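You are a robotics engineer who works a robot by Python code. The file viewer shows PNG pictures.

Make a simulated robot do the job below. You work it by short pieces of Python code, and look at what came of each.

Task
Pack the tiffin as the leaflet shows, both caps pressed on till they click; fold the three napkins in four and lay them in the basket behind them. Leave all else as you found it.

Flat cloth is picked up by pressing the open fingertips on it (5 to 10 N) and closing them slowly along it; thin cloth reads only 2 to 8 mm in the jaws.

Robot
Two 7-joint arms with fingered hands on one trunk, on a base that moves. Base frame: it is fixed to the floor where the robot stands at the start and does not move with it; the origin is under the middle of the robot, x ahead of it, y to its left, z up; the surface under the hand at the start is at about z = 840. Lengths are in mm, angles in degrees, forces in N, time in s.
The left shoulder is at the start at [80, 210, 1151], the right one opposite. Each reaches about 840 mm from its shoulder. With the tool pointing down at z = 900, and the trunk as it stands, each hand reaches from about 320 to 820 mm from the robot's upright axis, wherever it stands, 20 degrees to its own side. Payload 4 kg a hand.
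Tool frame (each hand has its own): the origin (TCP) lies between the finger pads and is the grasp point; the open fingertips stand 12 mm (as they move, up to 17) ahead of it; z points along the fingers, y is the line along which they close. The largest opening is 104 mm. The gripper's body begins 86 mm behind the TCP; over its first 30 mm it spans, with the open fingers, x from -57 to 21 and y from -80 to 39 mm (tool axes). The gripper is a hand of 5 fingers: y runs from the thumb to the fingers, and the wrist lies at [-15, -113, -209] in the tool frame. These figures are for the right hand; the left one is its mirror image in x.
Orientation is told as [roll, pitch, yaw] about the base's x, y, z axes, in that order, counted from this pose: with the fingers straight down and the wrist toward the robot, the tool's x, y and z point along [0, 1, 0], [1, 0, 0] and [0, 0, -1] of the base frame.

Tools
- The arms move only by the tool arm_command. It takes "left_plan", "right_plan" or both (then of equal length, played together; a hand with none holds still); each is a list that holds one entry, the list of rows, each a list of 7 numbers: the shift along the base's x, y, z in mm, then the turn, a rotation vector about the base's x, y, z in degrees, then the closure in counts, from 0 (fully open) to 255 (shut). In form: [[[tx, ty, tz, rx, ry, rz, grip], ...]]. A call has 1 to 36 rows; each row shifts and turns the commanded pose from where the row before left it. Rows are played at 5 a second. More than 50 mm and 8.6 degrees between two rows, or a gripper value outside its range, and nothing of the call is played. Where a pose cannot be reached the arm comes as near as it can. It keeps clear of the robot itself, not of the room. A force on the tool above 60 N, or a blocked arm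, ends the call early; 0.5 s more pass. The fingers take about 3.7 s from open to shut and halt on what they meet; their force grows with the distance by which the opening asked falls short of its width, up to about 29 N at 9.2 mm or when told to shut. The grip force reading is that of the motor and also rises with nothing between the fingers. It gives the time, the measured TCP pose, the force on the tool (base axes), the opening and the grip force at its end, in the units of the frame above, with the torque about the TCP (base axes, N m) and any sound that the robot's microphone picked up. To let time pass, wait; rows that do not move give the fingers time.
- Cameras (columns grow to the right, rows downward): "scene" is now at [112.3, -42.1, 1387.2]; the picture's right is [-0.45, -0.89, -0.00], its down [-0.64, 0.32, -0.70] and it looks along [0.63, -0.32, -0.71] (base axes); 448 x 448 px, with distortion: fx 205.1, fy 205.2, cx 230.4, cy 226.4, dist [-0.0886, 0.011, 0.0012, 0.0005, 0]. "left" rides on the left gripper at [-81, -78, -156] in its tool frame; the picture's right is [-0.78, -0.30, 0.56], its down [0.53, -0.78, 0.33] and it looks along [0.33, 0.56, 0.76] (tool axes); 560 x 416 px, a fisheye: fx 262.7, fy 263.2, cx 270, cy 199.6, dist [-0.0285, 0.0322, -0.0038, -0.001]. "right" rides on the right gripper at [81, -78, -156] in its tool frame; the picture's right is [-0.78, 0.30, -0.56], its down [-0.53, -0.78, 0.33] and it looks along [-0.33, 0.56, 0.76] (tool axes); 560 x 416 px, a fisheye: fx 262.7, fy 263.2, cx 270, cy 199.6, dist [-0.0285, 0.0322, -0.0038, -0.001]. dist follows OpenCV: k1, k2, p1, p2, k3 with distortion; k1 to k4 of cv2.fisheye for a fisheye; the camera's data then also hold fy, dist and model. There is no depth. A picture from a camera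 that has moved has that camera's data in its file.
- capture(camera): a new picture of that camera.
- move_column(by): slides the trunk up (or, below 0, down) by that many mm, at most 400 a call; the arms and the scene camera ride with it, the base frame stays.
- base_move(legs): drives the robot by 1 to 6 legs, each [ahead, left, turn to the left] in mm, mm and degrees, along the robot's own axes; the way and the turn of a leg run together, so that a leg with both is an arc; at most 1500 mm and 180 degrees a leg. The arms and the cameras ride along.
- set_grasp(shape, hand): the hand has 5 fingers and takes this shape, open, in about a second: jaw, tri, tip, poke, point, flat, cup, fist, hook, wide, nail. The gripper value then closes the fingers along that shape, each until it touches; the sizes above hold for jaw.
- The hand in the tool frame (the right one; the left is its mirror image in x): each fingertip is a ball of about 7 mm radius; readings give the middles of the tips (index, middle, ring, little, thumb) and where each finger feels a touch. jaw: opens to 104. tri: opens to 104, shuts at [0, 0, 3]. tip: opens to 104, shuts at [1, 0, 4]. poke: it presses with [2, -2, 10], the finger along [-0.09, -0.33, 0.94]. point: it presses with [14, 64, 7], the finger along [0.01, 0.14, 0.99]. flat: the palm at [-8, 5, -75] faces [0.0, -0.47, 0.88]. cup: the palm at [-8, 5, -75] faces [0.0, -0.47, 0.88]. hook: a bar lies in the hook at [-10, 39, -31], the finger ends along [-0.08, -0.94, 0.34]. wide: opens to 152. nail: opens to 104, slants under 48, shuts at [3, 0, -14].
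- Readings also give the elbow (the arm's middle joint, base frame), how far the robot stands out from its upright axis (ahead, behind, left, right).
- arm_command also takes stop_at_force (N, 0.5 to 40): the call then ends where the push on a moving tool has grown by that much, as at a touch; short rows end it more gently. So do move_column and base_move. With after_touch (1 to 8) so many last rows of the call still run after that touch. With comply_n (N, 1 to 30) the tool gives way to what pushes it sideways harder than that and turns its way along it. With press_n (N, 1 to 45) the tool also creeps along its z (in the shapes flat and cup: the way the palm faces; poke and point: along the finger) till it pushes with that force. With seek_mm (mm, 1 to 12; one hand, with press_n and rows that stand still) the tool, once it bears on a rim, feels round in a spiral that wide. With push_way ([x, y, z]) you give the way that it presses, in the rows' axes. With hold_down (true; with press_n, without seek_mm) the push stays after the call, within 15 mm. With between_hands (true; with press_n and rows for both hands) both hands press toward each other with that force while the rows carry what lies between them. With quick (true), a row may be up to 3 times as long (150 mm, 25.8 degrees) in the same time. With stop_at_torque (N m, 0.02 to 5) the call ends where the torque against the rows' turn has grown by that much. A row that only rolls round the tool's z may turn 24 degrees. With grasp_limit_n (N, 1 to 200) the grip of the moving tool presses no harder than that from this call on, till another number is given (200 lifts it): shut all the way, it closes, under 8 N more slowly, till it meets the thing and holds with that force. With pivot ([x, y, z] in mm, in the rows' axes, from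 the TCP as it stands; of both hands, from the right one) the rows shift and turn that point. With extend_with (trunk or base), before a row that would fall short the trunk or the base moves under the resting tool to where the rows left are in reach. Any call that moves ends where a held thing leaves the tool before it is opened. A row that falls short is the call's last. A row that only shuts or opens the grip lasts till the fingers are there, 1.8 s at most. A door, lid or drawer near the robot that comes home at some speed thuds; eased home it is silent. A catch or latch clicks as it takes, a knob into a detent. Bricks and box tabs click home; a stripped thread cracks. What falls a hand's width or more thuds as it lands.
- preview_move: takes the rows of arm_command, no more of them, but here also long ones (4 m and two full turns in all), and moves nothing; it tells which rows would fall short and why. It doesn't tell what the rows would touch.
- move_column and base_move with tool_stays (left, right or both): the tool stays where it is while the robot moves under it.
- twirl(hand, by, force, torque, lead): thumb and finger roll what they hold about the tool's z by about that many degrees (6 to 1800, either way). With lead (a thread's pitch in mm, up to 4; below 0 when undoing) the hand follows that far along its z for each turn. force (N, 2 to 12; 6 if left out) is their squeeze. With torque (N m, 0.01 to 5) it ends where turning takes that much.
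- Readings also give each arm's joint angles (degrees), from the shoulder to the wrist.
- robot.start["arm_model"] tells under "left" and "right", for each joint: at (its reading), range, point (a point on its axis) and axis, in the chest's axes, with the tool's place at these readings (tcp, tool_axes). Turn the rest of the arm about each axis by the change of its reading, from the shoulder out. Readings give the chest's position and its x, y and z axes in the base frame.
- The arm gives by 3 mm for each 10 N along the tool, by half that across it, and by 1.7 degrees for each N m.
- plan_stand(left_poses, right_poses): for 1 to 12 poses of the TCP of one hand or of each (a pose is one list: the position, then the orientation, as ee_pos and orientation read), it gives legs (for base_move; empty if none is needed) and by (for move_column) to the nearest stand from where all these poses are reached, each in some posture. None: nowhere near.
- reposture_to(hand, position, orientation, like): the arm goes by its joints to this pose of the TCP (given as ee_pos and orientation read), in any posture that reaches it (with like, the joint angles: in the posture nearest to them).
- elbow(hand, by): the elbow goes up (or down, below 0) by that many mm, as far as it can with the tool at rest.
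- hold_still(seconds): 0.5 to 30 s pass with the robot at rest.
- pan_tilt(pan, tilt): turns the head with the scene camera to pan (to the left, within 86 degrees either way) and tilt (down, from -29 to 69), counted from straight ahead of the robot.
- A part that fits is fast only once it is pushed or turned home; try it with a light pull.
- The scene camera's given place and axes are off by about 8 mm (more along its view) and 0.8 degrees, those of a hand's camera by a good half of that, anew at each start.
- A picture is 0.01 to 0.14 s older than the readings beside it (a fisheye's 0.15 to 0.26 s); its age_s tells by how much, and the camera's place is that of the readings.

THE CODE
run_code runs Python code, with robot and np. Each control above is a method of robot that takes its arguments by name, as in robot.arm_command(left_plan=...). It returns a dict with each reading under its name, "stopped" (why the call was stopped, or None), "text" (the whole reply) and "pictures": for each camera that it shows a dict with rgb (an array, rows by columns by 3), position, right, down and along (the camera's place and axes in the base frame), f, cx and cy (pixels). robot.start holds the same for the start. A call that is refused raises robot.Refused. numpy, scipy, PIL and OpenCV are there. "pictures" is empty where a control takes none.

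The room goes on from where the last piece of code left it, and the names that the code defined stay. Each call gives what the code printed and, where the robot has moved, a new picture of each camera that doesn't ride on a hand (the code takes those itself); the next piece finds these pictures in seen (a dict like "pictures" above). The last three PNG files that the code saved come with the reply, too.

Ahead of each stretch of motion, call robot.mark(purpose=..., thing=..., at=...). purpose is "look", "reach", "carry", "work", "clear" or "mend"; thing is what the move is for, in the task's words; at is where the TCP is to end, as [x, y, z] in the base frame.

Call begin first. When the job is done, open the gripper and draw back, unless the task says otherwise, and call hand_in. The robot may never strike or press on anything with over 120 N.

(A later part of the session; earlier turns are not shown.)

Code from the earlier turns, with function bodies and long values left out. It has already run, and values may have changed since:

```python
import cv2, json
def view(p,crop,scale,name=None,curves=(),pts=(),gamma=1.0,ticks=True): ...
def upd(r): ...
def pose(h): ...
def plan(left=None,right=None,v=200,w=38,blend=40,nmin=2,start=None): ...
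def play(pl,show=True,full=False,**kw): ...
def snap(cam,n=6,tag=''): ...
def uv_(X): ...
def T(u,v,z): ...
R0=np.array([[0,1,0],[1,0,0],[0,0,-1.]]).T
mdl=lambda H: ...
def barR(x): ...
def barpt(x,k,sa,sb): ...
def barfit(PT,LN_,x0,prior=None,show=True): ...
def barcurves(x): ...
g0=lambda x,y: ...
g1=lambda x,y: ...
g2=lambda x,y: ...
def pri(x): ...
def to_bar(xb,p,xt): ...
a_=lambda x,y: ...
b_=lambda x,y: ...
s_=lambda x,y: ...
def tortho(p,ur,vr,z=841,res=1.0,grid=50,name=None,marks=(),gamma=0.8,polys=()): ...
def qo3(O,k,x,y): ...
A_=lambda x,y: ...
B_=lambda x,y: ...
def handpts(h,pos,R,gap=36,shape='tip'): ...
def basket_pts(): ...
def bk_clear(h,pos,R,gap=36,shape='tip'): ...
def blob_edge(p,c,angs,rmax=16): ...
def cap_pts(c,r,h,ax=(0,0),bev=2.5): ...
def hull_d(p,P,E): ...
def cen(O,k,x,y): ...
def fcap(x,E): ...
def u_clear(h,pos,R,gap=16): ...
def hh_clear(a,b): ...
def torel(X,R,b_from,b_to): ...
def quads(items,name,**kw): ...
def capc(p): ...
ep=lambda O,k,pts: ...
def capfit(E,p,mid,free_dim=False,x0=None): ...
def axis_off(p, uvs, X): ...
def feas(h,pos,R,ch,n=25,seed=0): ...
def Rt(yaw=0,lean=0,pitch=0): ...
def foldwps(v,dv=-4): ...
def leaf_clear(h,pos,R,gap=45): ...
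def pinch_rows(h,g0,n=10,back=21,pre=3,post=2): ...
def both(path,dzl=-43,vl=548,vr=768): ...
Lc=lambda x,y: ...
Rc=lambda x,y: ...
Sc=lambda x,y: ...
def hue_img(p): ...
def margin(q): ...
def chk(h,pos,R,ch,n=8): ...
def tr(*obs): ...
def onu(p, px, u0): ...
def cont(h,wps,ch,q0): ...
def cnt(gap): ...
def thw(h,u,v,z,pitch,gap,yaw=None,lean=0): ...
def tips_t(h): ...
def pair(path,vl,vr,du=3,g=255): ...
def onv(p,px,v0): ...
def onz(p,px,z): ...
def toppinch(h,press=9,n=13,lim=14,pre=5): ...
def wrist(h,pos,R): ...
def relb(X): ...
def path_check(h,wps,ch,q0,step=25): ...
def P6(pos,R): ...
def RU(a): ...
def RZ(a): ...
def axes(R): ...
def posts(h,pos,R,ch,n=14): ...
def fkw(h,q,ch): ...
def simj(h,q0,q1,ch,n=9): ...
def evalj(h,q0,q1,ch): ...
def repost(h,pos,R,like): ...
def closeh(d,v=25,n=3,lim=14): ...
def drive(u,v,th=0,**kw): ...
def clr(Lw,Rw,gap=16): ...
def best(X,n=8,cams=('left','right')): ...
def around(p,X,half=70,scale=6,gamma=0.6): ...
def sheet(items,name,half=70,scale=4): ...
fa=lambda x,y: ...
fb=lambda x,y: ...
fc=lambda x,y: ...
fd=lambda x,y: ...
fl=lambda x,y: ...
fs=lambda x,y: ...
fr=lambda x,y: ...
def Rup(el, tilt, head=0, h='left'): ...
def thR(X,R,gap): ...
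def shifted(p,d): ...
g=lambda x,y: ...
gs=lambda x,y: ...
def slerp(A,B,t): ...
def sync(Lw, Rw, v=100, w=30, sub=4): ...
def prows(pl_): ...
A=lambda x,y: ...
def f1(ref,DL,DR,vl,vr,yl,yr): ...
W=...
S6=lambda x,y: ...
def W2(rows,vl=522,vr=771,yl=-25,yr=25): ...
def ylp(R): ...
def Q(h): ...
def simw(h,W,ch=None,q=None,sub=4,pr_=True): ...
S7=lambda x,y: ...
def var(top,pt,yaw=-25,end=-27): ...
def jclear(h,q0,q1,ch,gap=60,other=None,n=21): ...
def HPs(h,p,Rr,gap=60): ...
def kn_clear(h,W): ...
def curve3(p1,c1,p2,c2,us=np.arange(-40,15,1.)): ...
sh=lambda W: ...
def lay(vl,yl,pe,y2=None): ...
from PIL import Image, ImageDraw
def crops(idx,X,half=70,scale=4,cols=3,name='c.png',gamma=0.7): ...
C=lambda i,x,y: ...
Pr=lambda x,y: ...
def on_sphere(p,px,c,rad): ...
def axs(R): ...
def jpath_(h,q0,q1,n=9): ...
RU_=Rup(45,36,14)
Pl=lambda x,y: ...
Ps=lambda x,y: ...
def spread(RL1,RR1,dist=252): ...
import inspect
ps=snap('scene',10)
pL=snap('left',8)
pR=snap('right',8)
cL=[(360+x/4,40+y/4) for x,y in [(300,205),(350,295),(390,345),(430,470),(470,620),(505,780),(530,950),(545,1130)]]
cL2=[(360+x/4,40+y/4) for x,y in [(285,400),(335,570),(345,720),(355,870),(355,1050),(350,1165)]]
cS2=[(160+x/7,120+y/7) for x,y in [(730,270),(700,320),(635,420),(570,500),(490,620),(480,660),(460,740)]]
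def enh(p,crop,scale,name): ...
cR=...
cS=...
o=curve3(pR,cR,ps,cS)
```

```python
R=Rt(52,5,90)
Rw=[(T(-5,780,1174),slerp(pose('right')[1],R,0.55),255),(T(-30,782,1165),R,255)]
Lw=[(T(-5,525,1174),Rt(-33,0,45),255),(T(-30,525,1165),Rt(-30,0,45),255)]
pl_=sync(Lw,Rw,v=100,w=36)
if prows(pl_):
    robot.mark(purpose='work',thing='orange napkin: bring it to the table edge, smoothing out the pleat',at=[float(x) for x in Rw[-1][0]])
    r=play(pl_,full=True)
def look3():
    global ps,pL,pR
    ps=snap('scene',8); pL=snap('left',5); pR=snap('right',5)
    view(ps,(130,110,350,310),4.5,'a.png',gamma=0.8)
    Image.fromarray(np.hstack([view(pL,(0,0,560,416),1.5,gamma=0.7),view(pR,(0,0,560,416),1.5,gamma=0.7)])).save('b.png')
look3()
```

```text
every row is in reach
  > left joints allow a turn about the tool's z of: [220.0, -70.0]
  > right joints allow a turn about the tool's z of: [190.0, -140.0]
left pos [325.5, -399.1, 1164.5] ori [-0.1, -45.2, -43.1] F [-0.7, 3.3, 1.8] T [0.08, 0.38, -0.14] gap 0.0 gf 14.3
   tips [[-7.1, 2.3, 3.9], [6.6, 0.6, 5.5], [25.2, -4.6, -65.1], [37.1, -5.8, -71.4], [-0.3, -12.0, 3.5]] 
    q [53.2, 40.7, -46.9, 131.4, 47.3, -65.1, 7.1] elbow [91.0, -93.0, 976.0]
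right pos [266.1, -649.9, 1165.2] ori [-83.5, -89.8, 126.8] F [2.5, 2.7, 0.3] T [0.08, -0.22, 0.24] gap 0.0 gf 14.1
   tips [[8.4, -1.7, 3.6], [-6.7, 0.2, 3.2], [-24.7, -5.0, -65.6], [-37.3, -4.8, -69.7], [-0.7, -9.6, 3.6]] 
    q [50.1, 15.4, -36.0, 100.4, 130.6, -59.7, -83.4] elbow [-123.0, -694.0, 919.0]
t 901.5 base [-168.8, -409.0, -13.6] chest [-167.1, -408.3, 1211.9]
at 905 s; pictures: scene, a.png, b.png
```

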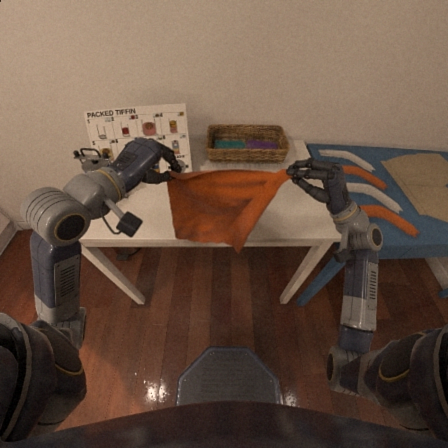

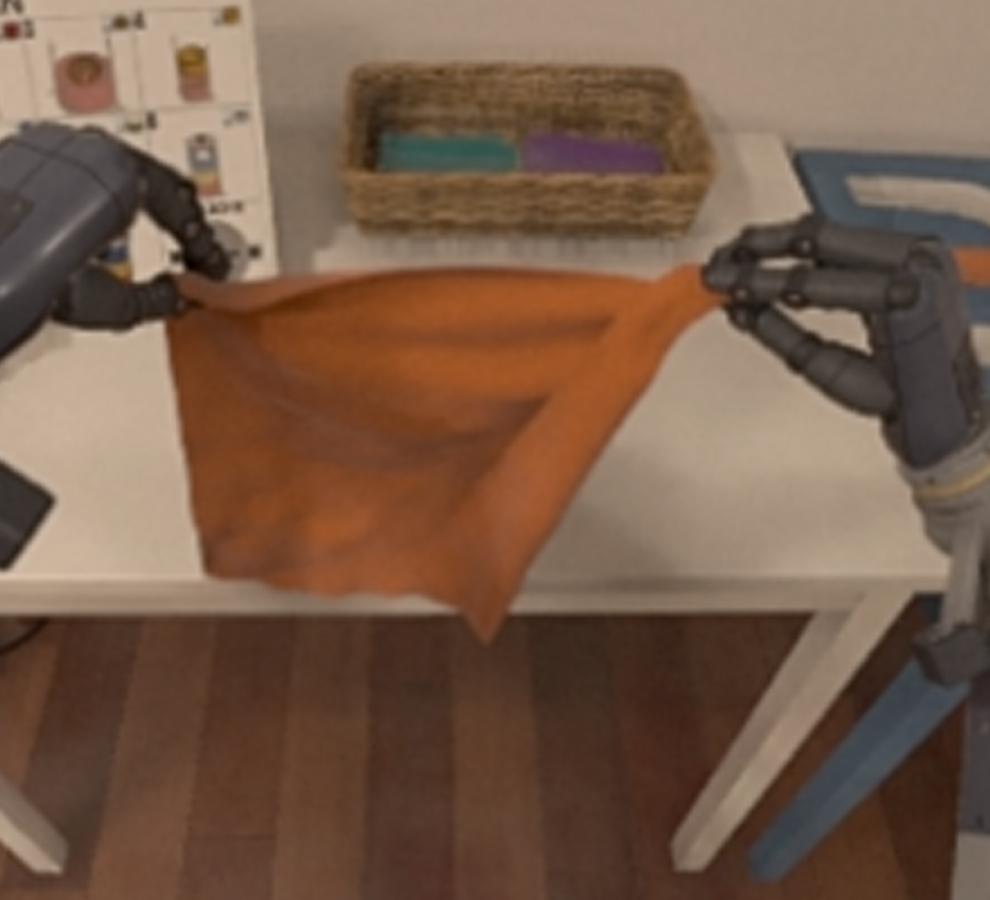

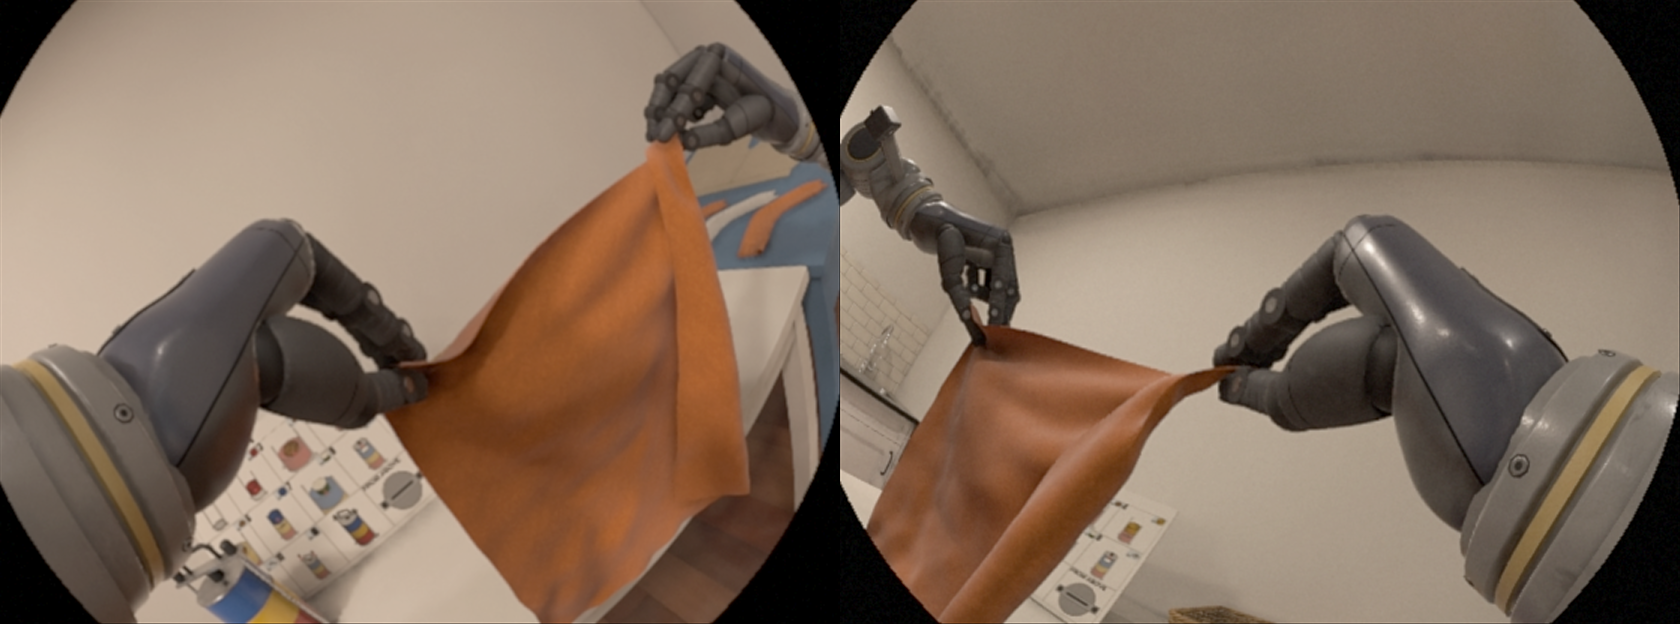

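```python
ps=snap('scene',16); pL=snap('left',12); pR=snap('right',12)
def enh(p,crop,scale,name=None,pc=(1,99)):
    im=view(p,crop,scale).astype(np.float32); m=(im[...,0]>1.5*im[...,2])&(im[...,0]>50)
    im=cv2.GaussianBlur(im,(0,0),scale*0.35)
    g=im[...,0]*0.5+im[...,1]*0.5; lo,hi=np.percentile(g[m],pc)
    k=np.clip((g-lo)/(hi-lo),0,1)*0.9+0.1
    o=np.clip(im/np.maximum(g,1)[...,None]*k[...,None]*190,0,255).astype(np.uint8)
    if name: Image.fromarray(o).save(name)
    return o
Image.fromarray(np.hstack([enh(pL,(410,70,500,200),8),enh(pL,(420,230,510,360),8)])).save('a.png')
enh(pR,(50,220,290,416),6,'b.png'); enh(ps,(210,155,305,260),11,'c.png');
```

```text
at 905 s; pictures: a.png, b.png, c.png
```

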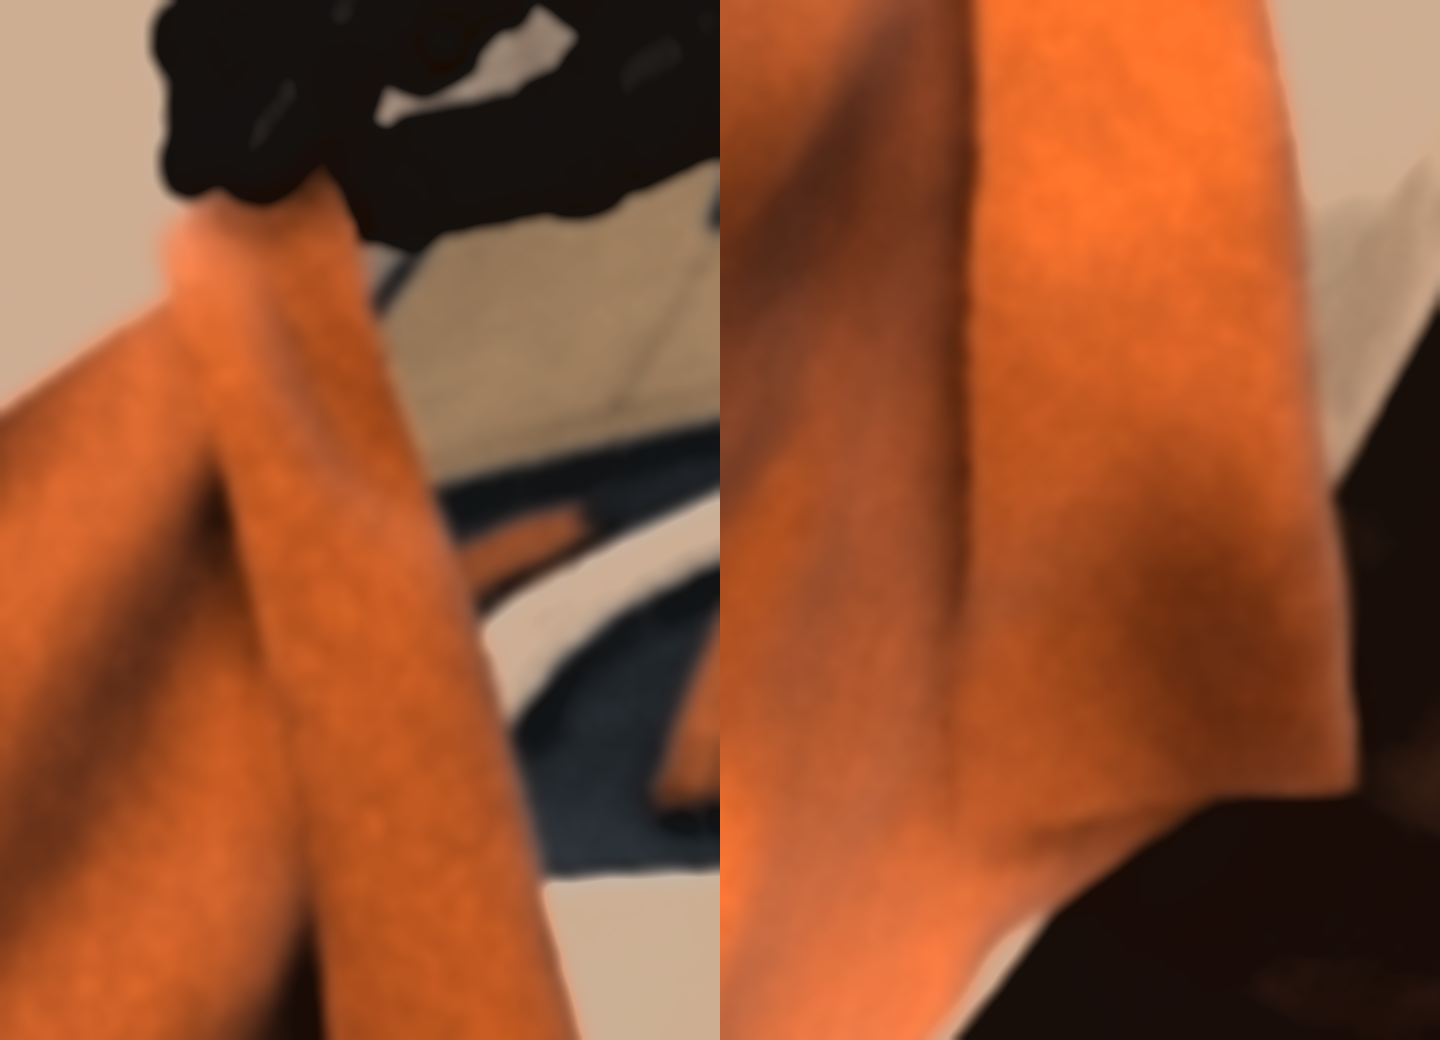

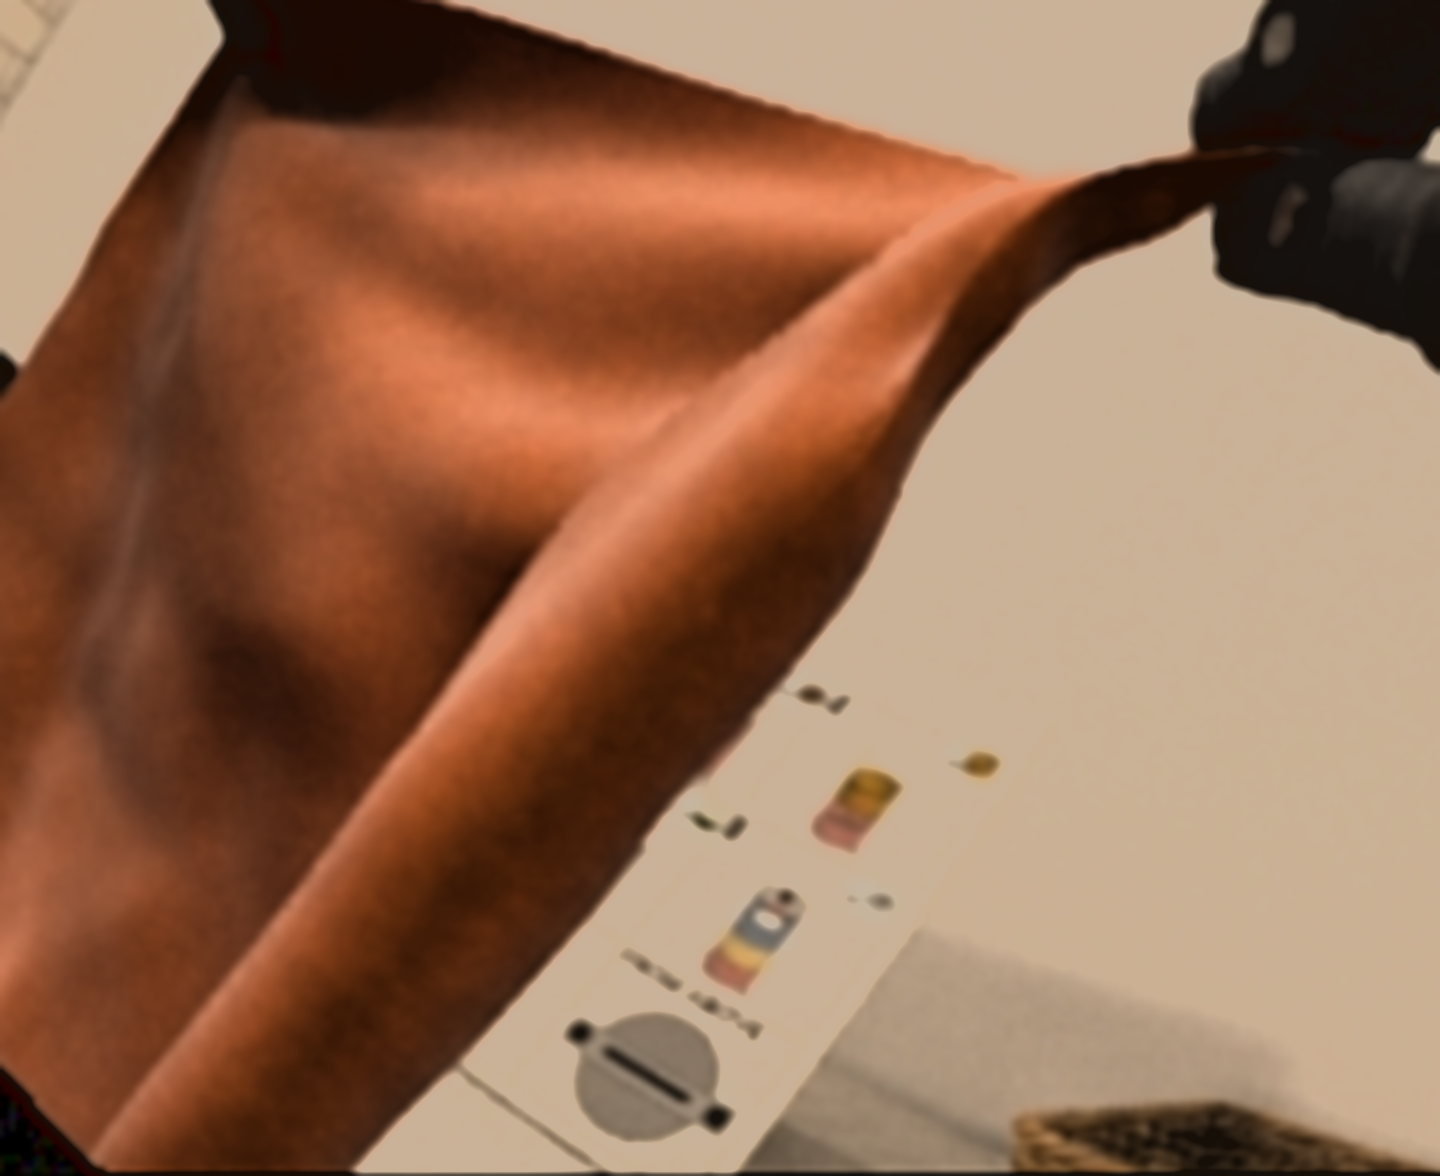

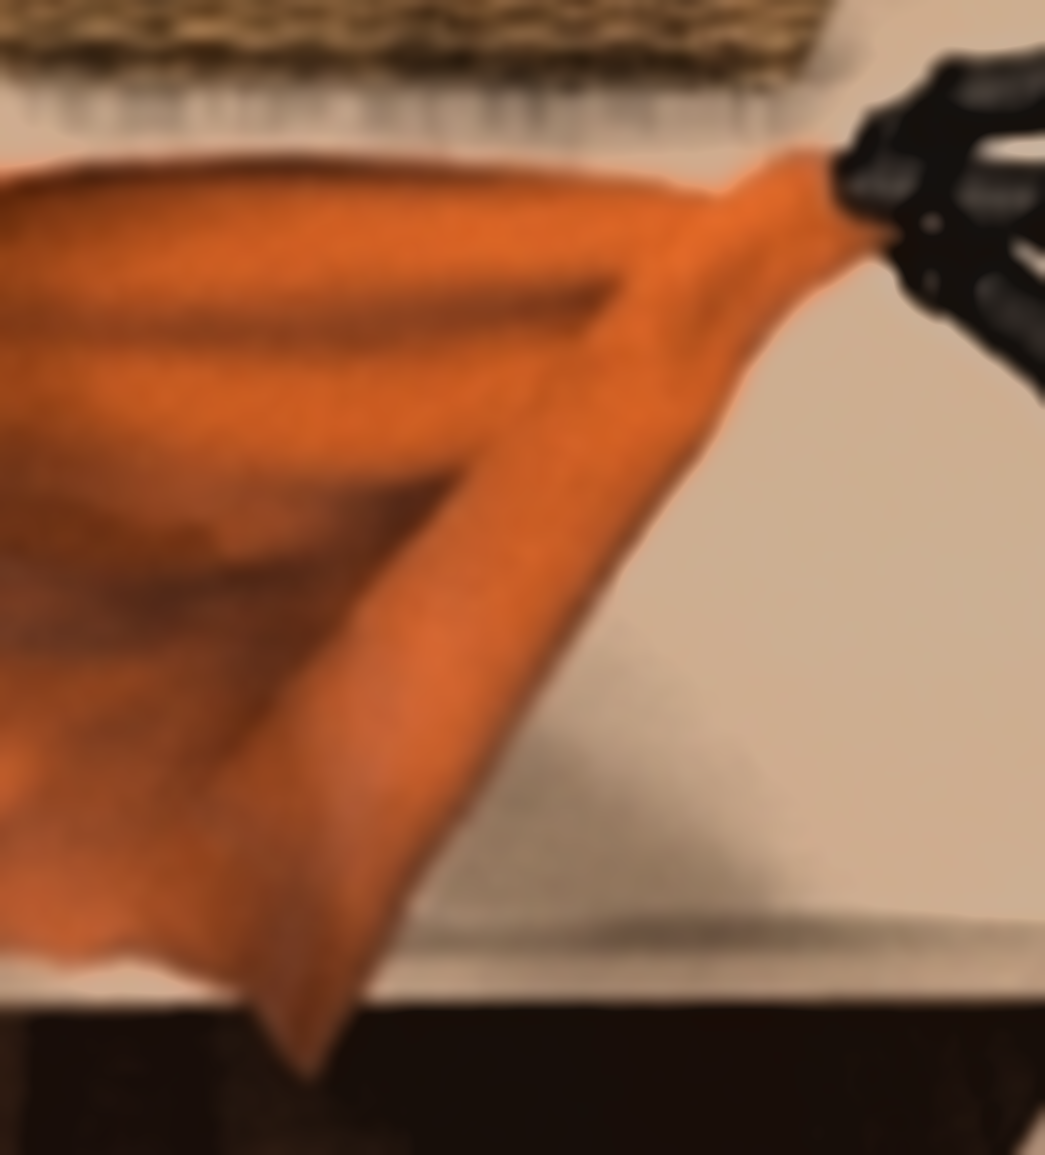

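```python
S=lambda x,y:(210+x/11,155+y/11); Lf=lambda x,y:(410+x/8,70+y/8); Rf=lambda x,y:(50+x/6,220+y/6)
print('notch',tr((ps,S(720,195)),(pL,Lf(170,295)),(pR,Rf(1020,180))))
print('notch SL',tr((ps,S(720,195)),(pL,Lf(170,295))),'SR',tr((ps,S(720,195)),(pR,Rf(1020,180))),'LR',tr((pL,Lf(170,295)),(pR,Rf(1020,180))))
top_R=[Rf(*q) for q in [(440,2),(560,35),(700,82),(860,128),(950,157),(1015,179)]]
top_L=[(x/1.5,y/1.5) for x,y in [(480,318),(510,280),(545,240),(585,205),(620,180),(647,161)]]
top_S=[S(*q) for q in [(0,175),(150,160),(300,155),(450,165),(600,178),(720,193)]]
print('top R-L');[print(x) for x in curve3(pR,top_R,pL,top_L)]
print('top S-L');[print(x) for x in curve3(ps,top_S,pL,top_L)]
hb_R=[Rf(*q) for q in [(1290,150),(1200,152),(1100,177),(1020,230),(950,305),(890,400)]]
hb_L=[Lf(*q) for q in [(322,170),(355,230),(385,340),(440,500),(480,630),(540,870)]]
print('hemB R-L');[print(x) for x in curve3(pR,hb_R,pL,hb_L)]
fl_R=[Rf(*q) for q in [(1060,178),(1000,183),(900,240),(800,320),(690,400),(560,530),(420,730),(250,960),(100,1145)]]
fl_L=[Lf(*q) for q in [(215,190),(165,235),(172,300),(215,440),(260,620),(300,800),(330,1030)]]+[(420+(x-720)/8,230+y/8) for x,y in [(978,0),(972,300),(965,560),(950,830)]]
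print('flap R-L');[print(x) for x in curve3(pR,fl_R,pL,fl_L)]
print(np.round(tips_t('right')))
```

```text
notch (array([ -30.6,  746.2, 1158.4]), [array([-0.7,  0.9]), array([-0.5, -0.4]), array([ 2.4, -0.6])])
notch SL (array([ -28.3,  748.4, 1157.8]), [array([0.1, 0.4]), array([-0.8, -0.3])]) SR (array([ -30.3,  746. , 1158.7]), [array([-0.7,  0.7]), array([ 2.5, -0.9])]) LR (array([ -31.6,  745.1, 1157.6]), [array([0.1, 0.4]), array([ 0.3, -0.5])])
top R-L
(array([ -42.,  607., 1166.]), np.float64(0.2))
(array([ -36.,  641., 1166.]), np.float64(0.2))
(array([ -32.,  677., 1164.]), np.float64(0.0))
(array([ -32.,  715., 1161.]), np.float64(0.0))
(array([ -32.,  732., 1159.]), np.float64(0.0))
(array([ -30.,  743., 1158.]), np.float64(0.2))
top S-L
(array([ -28.,  602., 1161.]), np.float64(0.5))
(array([ -25.,  632., 1163.]), np.float64(0.3))
(array([ -23.,  663., 1163.]), np.float64(0.5))
(array([ -24.,  693., 1161.]), np.float64(0.5))
(array([ -21.,  724., 1158.]), np.float64(0.3))
(array([ -22.,  749., 1155.]), np.float64(0.3))
hemB R-L
(array([ -40.,  786., 1160.]), np.float64(5.4))
(array([ -44.,  778., 1158.]), np.float64(0.2))
(array([ -49.,  770., 1152.]), np.float64(0.6))
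(array([ -50.,  763., 1143.]), np.float64(0.2))
(array([ -51.,  759., 1132.]), np.float64(0.7))
(array([ -51.,  756., 1120.]), np.float64(0.6))
flap R-L
(array([ -30.,  750., 1159.]), np.float64(0.2))
(array([ -33.,  743., 1156.]), np.float64(0.0))
(array([ -36.,  734., 1144.]), np.float64(0.9))
(array([ -38.,  725., 1129.]), np.float64(1.9))
(array([ -40.,  715., 1114.]), np.float64(1.8))
(array([ -42.,  705., 1092.]), np.float64(1.3))
(array([ -38.,  690., 1056.]), np.float64(0.4))
(array([ -33.,  667., 1007.]), np.float64(1.0))
(array([-31., 645., 957.]), np.float64(0.1))
[[ -35.  774. 1164.]
 [ -23.  783. 1165.]
 [ -46.  850. 1160.]
 [ -37.  861. 1161.]
 [ -28.  780. 1156.]]
at 905 s; pictures: none, as the robot has not moved
```

```python
RLc=pose('left')[1]; RRc=pose('right')[1]
Lw=[(T(-30,532,1220),Rt(-36,0,42),255),(T(-30,556,1280),Rt(-42,0,38),255)]
Rw=[(T(-30,777,1145),Rt(52,5,92),255),(T(-30,762,1130),Rt(52,5,95),255)]
print([round(float(np.linalg.norm(a[0]-b[0]))) for a,b in zip(Lw,Rw)])
_=simw('left',Lw);_=simw('right',Rw)
pl_=sync(Lw,Rw,v=150,w=36)
if prows(pl_):
    robot.mark(purpose='mend',thing='orange napkin: let the rolled side hem fall open',at=[float(x) for x in Lw[-1][0]])
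    r=play(pl_,full=True)
ps=snap('scene',8); pL=snap('left',5); pR=snap('right',5)
view(ps,(130,70,350,290),4.5,'a.png',gamma=0.8)
Image.fromarray(np.hstack([view(pL,(0,0,560,416),1.5,gamma=0.7),view(pR,(0,0,560,416),1.5,gamma=0.7)])).save('b.png')
```

```text
[256, 255]
left [ -30.  532. 1220.] [ 48.  59. -38. 124.  62. -71.  12.] err 0.0 margin 23.0
left [ -30.  556. 1280.] [ 41.  76. -33. 113.  73. -76.  15.] err 0.0 margin 34.0
right [ -30.  777. 1145.] [ 49.  13. -36.  96. 134. -63. -90.] err 0.0 margin 30.0
right [ -30.  762. 1130.] [ 46.  11. -36.  93. 138. -64. -97.] err 0.0 margin 26.0
every row is in reach
  > left joints allow a turn about the tool's z of: [120.0, -80.0]
  > right joints allow a turn about the tool's z of: [60.0, -120.0]
left pos [319.0, -430.5, 1280.7] ori [0.3, -38.1, -55.8] F [-0.4, 4.3, -0.2] T [-0.33, 0.17, -0.24] gap 0.0 gf 13.9
   tips [[-7.1, 2.3, 3.9], [7.4, 1.2, 3.6], [25.2, -4.6, -65.1], [37.1, -5.8, -71.4], [-0.3, -12.0, 3.5]] 
    q [41.7, 76.3, -32.4, 113.1, 73.3, -76.4, 14.6] elbow [206.0, -78.0, 1124.0]
right pos [271.3, -629.9, 1129.9] ori [-175.5, -85.2, -140.9] F [0.4, 1.2, 0.8] T [0.0, -0.14, 0.27] gap 0.0 gf 14.4
   tips [[8.4, -1.7, 3.6], [-6.7, 0.2, 3.2], [-24.7, -5.0, -65.6], [-37.3, -4.8, -69.7], [-0.7, -9.6, 3.6]] 
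    q [45.5, 10.6, -35.8, 94.4, 136.8, -63.9, -96.6] elbow [-131.0, -670.0, 914.0]
t 906.7 base [-168.8, -409.0, -13.6] chest [-166.7, -408.2, 1211.7]
at 911 s; pictures: scene, a.png, b.png
```

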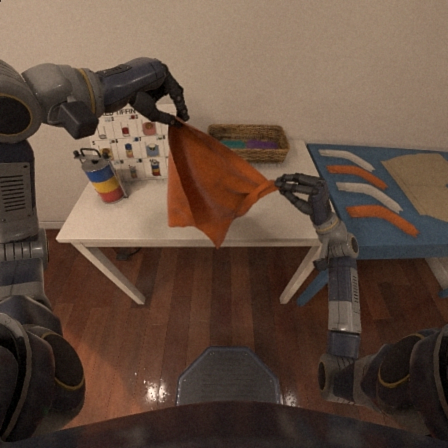

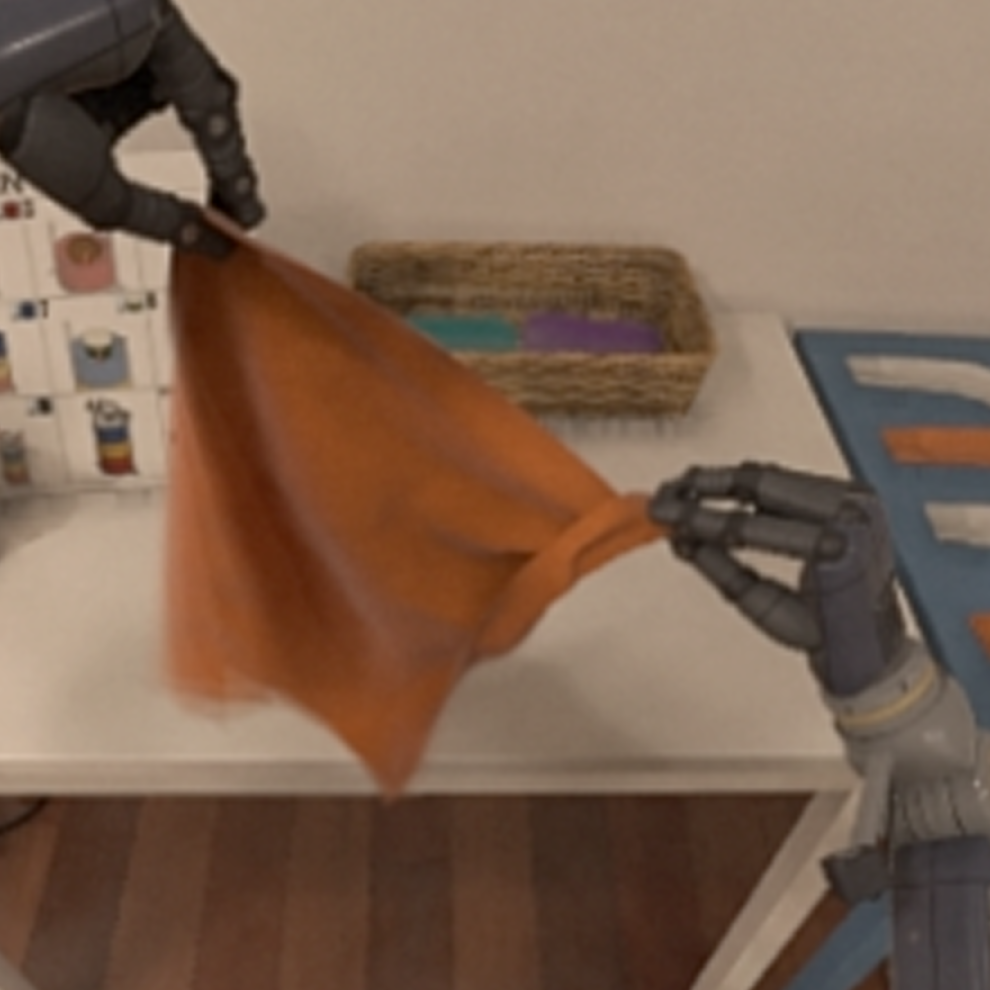

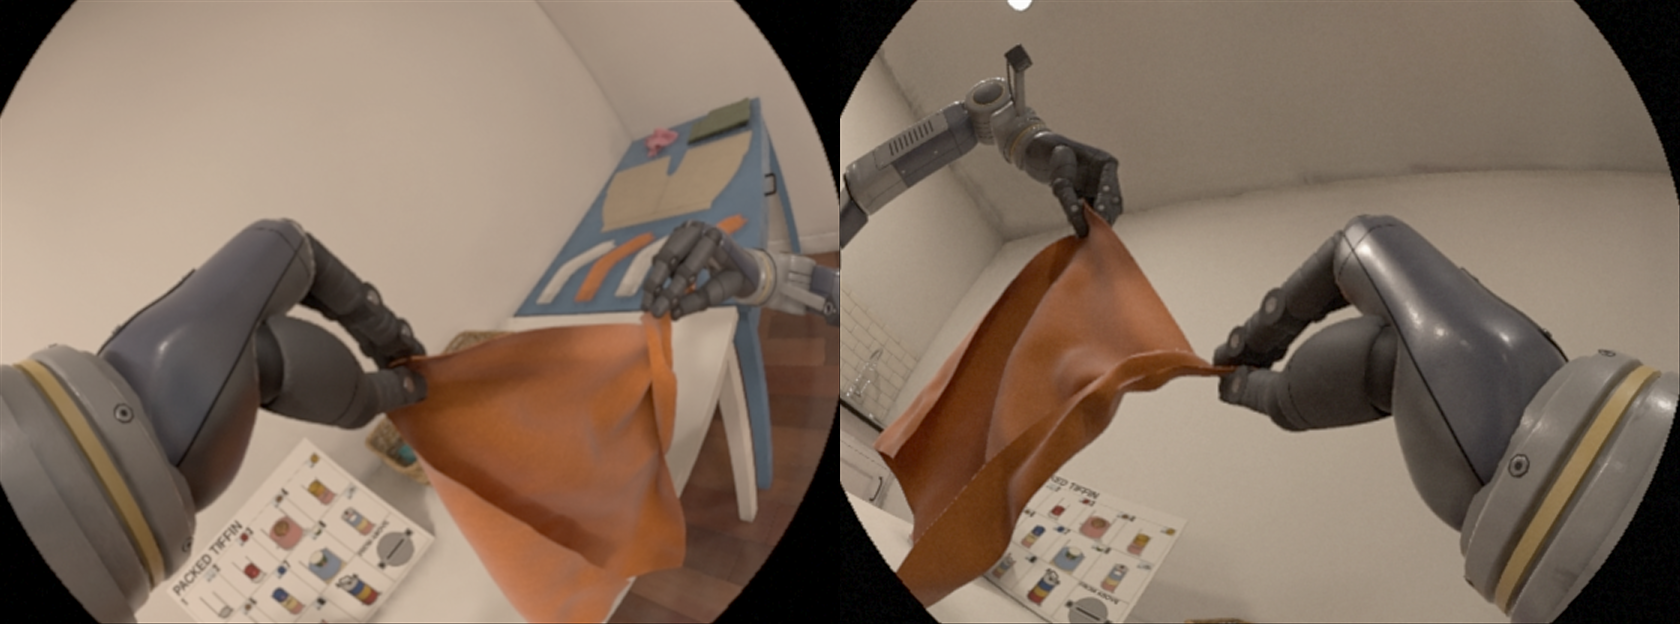

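```python
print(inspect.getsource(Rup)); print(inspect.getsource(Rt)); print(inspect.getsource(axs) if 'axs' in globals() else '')
eu=T(1,0,0)-T(0,0,0); ev=T(0,1,0)-T(0,0,0)
def tabR(R): return np.round(np.array([[np.dot(R[:,i],eu),np.dot(R[:,i],ev),R[2,i]] for i in range(3)]),2)
print(tabR(RU_))
def mirR(R):
    M=np.eye(3)-2*np.outer(ev,ev); return M@R@np.diag([-1,1,1])
RM=mirR(RU_); print(tabR(RM))
RRc=pose('right')[1]
W=[(T(-40,745,1095),slerp(RRc,RM,0.25),255),(T(-55,715,1055),slerp(RRc,RM,0.5),150),(T(-70,690,1025),slerp(RRc,RM,0.75),120),(T(-80,660,1000),RM,120),(T(-40,605,1030),RM,120)]
_=simw('right',W)
```

```text
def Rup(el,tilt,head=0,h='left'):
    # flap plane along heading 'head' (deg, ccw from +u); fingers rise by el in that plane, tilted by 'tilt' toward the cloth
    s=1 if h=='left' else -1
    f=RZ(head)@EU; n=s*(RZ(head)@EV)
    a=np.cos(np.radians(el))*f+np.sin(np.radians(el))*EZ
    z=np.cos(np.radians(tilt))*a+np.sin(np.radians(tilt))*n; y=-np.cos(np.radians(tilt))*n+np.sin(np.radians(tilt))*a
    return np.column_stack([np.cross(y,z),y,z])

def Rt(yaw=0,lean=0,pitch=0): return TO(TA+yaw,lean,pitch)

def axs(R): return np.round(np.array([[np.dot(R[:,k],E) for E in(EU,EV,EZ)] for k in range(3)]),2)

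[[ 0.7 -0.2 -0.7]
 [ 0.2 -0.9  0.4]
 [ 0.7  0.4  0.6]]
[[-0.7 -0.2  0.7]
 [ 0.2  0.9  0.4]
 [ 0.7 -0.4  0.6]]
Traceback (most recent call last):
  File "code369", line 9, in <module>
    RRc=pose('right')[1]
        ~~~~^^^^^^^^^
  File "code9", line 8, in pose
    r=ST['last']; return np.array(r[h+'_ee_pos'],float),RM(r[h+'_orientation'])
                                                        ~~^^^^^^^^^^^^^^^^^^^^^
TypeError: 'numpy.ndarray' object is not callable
at 911 s; pictures: none, as the robot has not moved
```

```python
RMIR=RM.copy()
from scipy.spatial.transform import Rotation as _Ro
def RM(o): return _Ro.from_euler('xyz',o,degrees=True).as_matrix()@R0
print(R0); print(np.round(pose('right')[1]-Rt(52,5,95),2)); print(np.round(pose('left')[1]-Rt(-42,0,38),2))
RRc=pose('right')[1]
W=[(T(-40,745,1095),slerp(RRc,RMIR,0.25),255),(T(-55,715,1055),slerp(RRc,RMIR,0.5),150),(T(-70,690,1025),slerp(RRc,RMIR,0.75),120),(T(-80,660,1000),RMIR,120),(T(-40,605,1030),RMIR,120)]
_=simw('right',W)
```

```text
[[ 0.  1.  0.]
 [ 1.  0.  0.]
 [ 0.  0. -1.]]
[[-0.  0.  0.]
 [-0.  0.  0.]
 [ 0.  0. -0.]]
[[ 0. -0.  0.]
 [-0. -0. -0.]
 [ 0.  0.  0.]]
right [ -40.  745. 1095.] [  42.    1.  -37.   90.  149.  -64. -106.] err 0.0 margin 15.0
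right [ -55.  715. 1055.] [  49.   -8.  -52.   83.  162.  -68. -117.] err 0.6 margin 2.0
right [ -70.  690. 1025.] [  65.  -22.  -65.   75.  162.  -75. -115.] err 0.0 margin 2.0
right [ -80.  660. 1000.] [  73.  -34.  -67.   67.  162.  -81. -112.] err 0.0 margin 2.0
right [ -40.  605. 1030.] [  86.  -40.  -80.   60.  157.  -79. -118.] err 0.0 margin 7.0
at 911 s; pictures: none, as the robot has not moved
```

```python
W=[(T(-32,738,1100),Rt(50,0,86),255),(T(-34,712,1078),Rt(46,0,78),255),(T(-42,708,1066),Rt(42,0,72),cnt(28)),(T(-80,715,1045),Rt(25,0,60),cnt(50))]
print([round(float(np.linalg.norm(w[0]-pose('left')[0]))) for w in W])
_=simw('right',W)
pl_=plan(None,W,v=90,w=30)
print(len(pl_['right']),[r[6] for r in pl_['right']])
if prows(pl_):
    robot.mark(purpose='mend',thing='orange napkin: let go of the wound corner',at=[float(x) for x in W[-1][0]])
    r=play(pl_,full=True)
import time; time.sleep(1.5)
ps=snap('scene',8); pL=snap('left',5); pR=snap('right',5)
view(ps,(110,70,330,290),4.5,'a.png',gamma=0.8)
Image.fromarray(np.hstack([view(pL,(0,0,560,416),1.5,gamma=0.7),view(pR,(0,0,560,416),1.5,gamma=0.7)])).save('b.png')
```

```text
[256, 256, 263, 289]
right [ -32.  738. 1100.] [ 48.   2. -37. 102. 122. -58. -94.] err 0.0 margin 42.0
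right [ -34.  712. 1078.] [ 46.  -3. -38. 108. 108. -53. -90.] err 0.0 margin 39.0
right [ -42.  708. 1066.] [ 46.  -9. -37. 114.  96. -50. -84.] err 0.0 margin 33.0
right [ -80.  715. 1045.] [ 42. -32. -36. 130.  67. -40. -78.] err 0.0 margin 17.0
15 [255.0, 255.0, 255.0, 255.0, 255.0, 241.0, 227.0, 214.0, 199.0, 186.0, 172.0, 158.0, 144.0, 134.0, 130.0]
every row is in reach
  > right joints allow a turn about the tool's z of: [0.0, -300.0]
right pos [232.7, -572.9, 1045.2] ori [0.2, -60.2, 11.3] F [2.1, 4.2, 0.8] T [-0.12, 0.22, -0.21] gap 49.3 gf 0.0
   tips [[8.9, 31.5, 4.4], [-9.1, 32.9, 3.7], [-25.2, -6.8, -55.5], [-35.9, -8.1, -62.0], [-0.1, -33.0, 3.0]] 
    q [27.5, -28.2, -27.4, 130.6, 66.9, -31.6, -73.6] elbow [-266.0, -534.0, 956.0]
t 914.7 base [-168.8, -409.0, -13.6] chest [-167.3, -407.5, 1211.8]
at 919 s; pictures: scene, a.png, b.png
```

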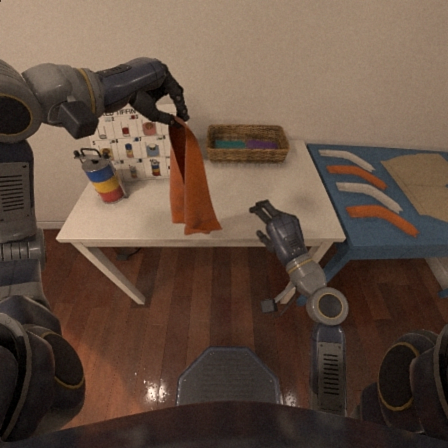

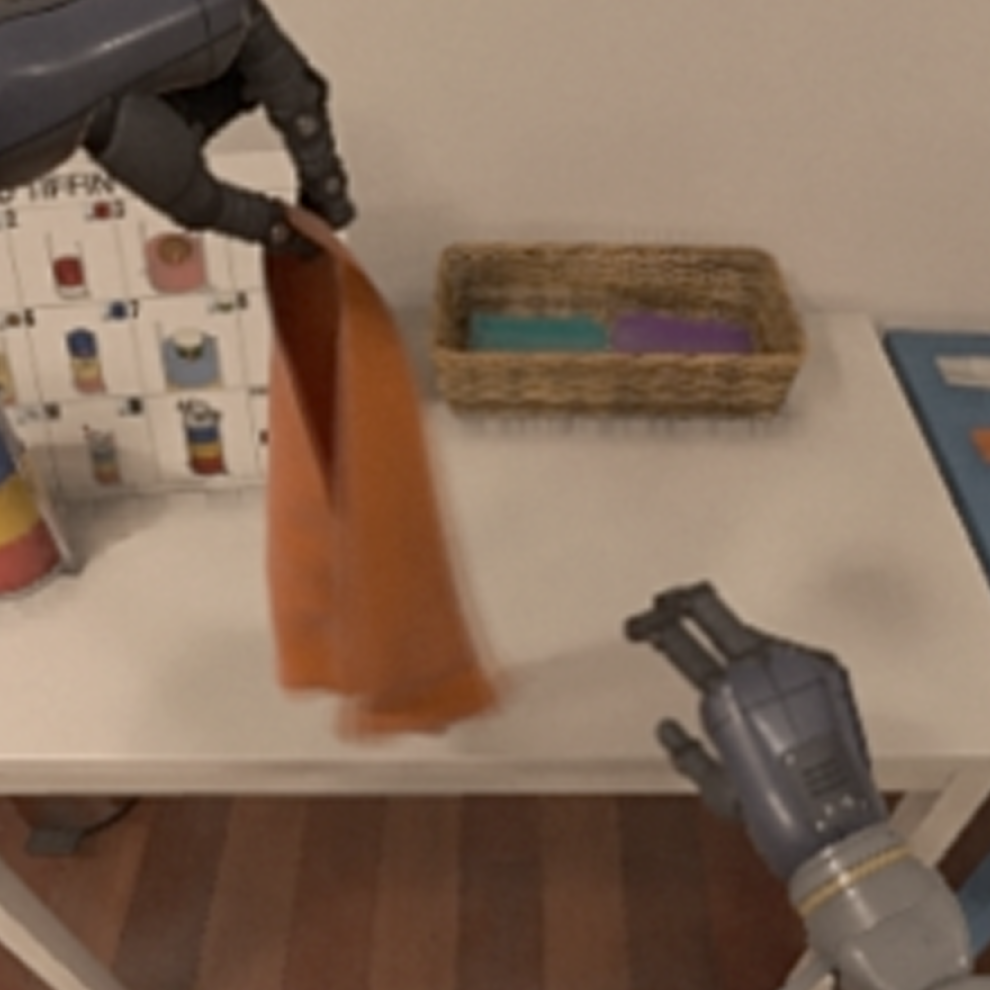

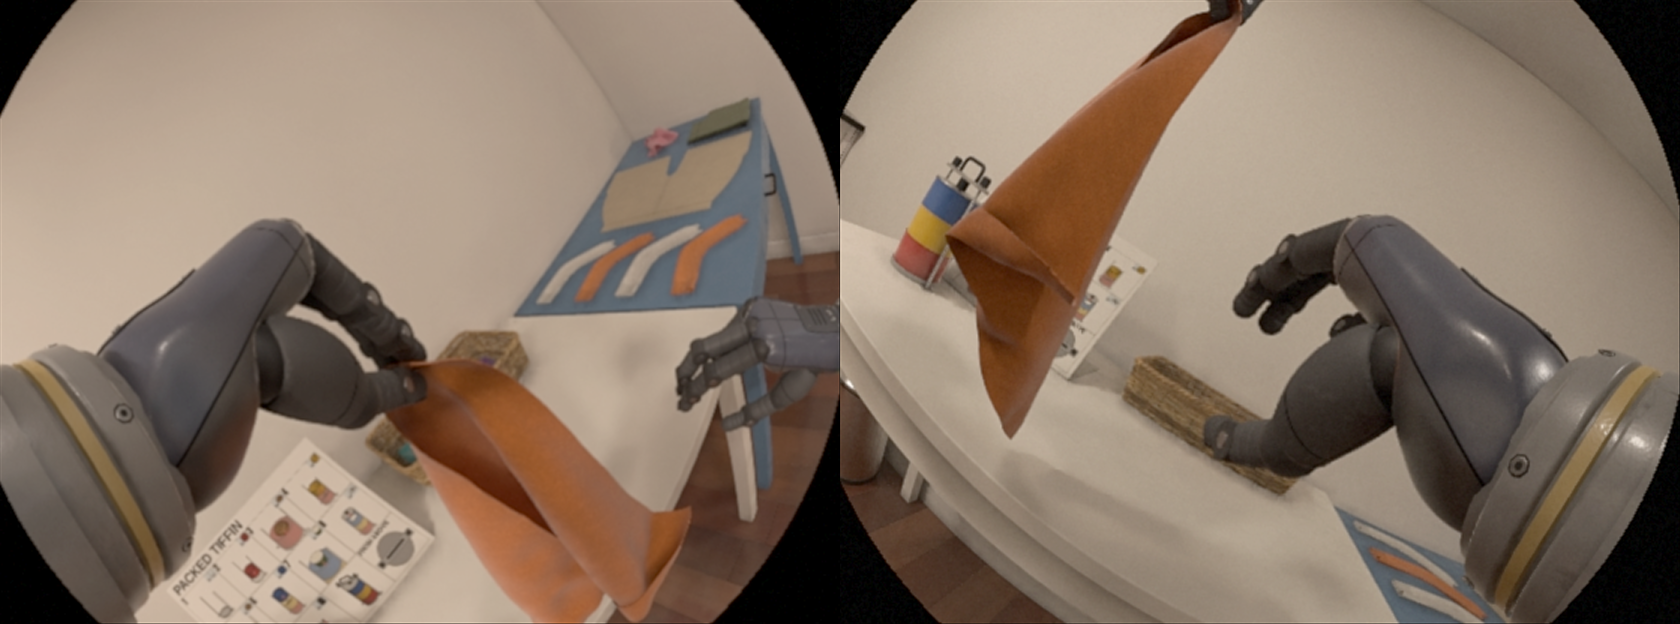

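```python
r=robot.hold_still(seconds=3); upd(r)
ps=snap('scene',10); pL=snap('left',8); pR=snap('right',8)
view(ps,(150,110,250,250),7,'a.png',gamma=0.8)
view(pR,(30,0,290,310),4,'b.png',gamma=0.7)
view(pL,(250,220,490,416),4.5,'c.png',gamma=0.7)
```

```text
at 923 s; pictures: scene, a.png, b.png, c.png
```

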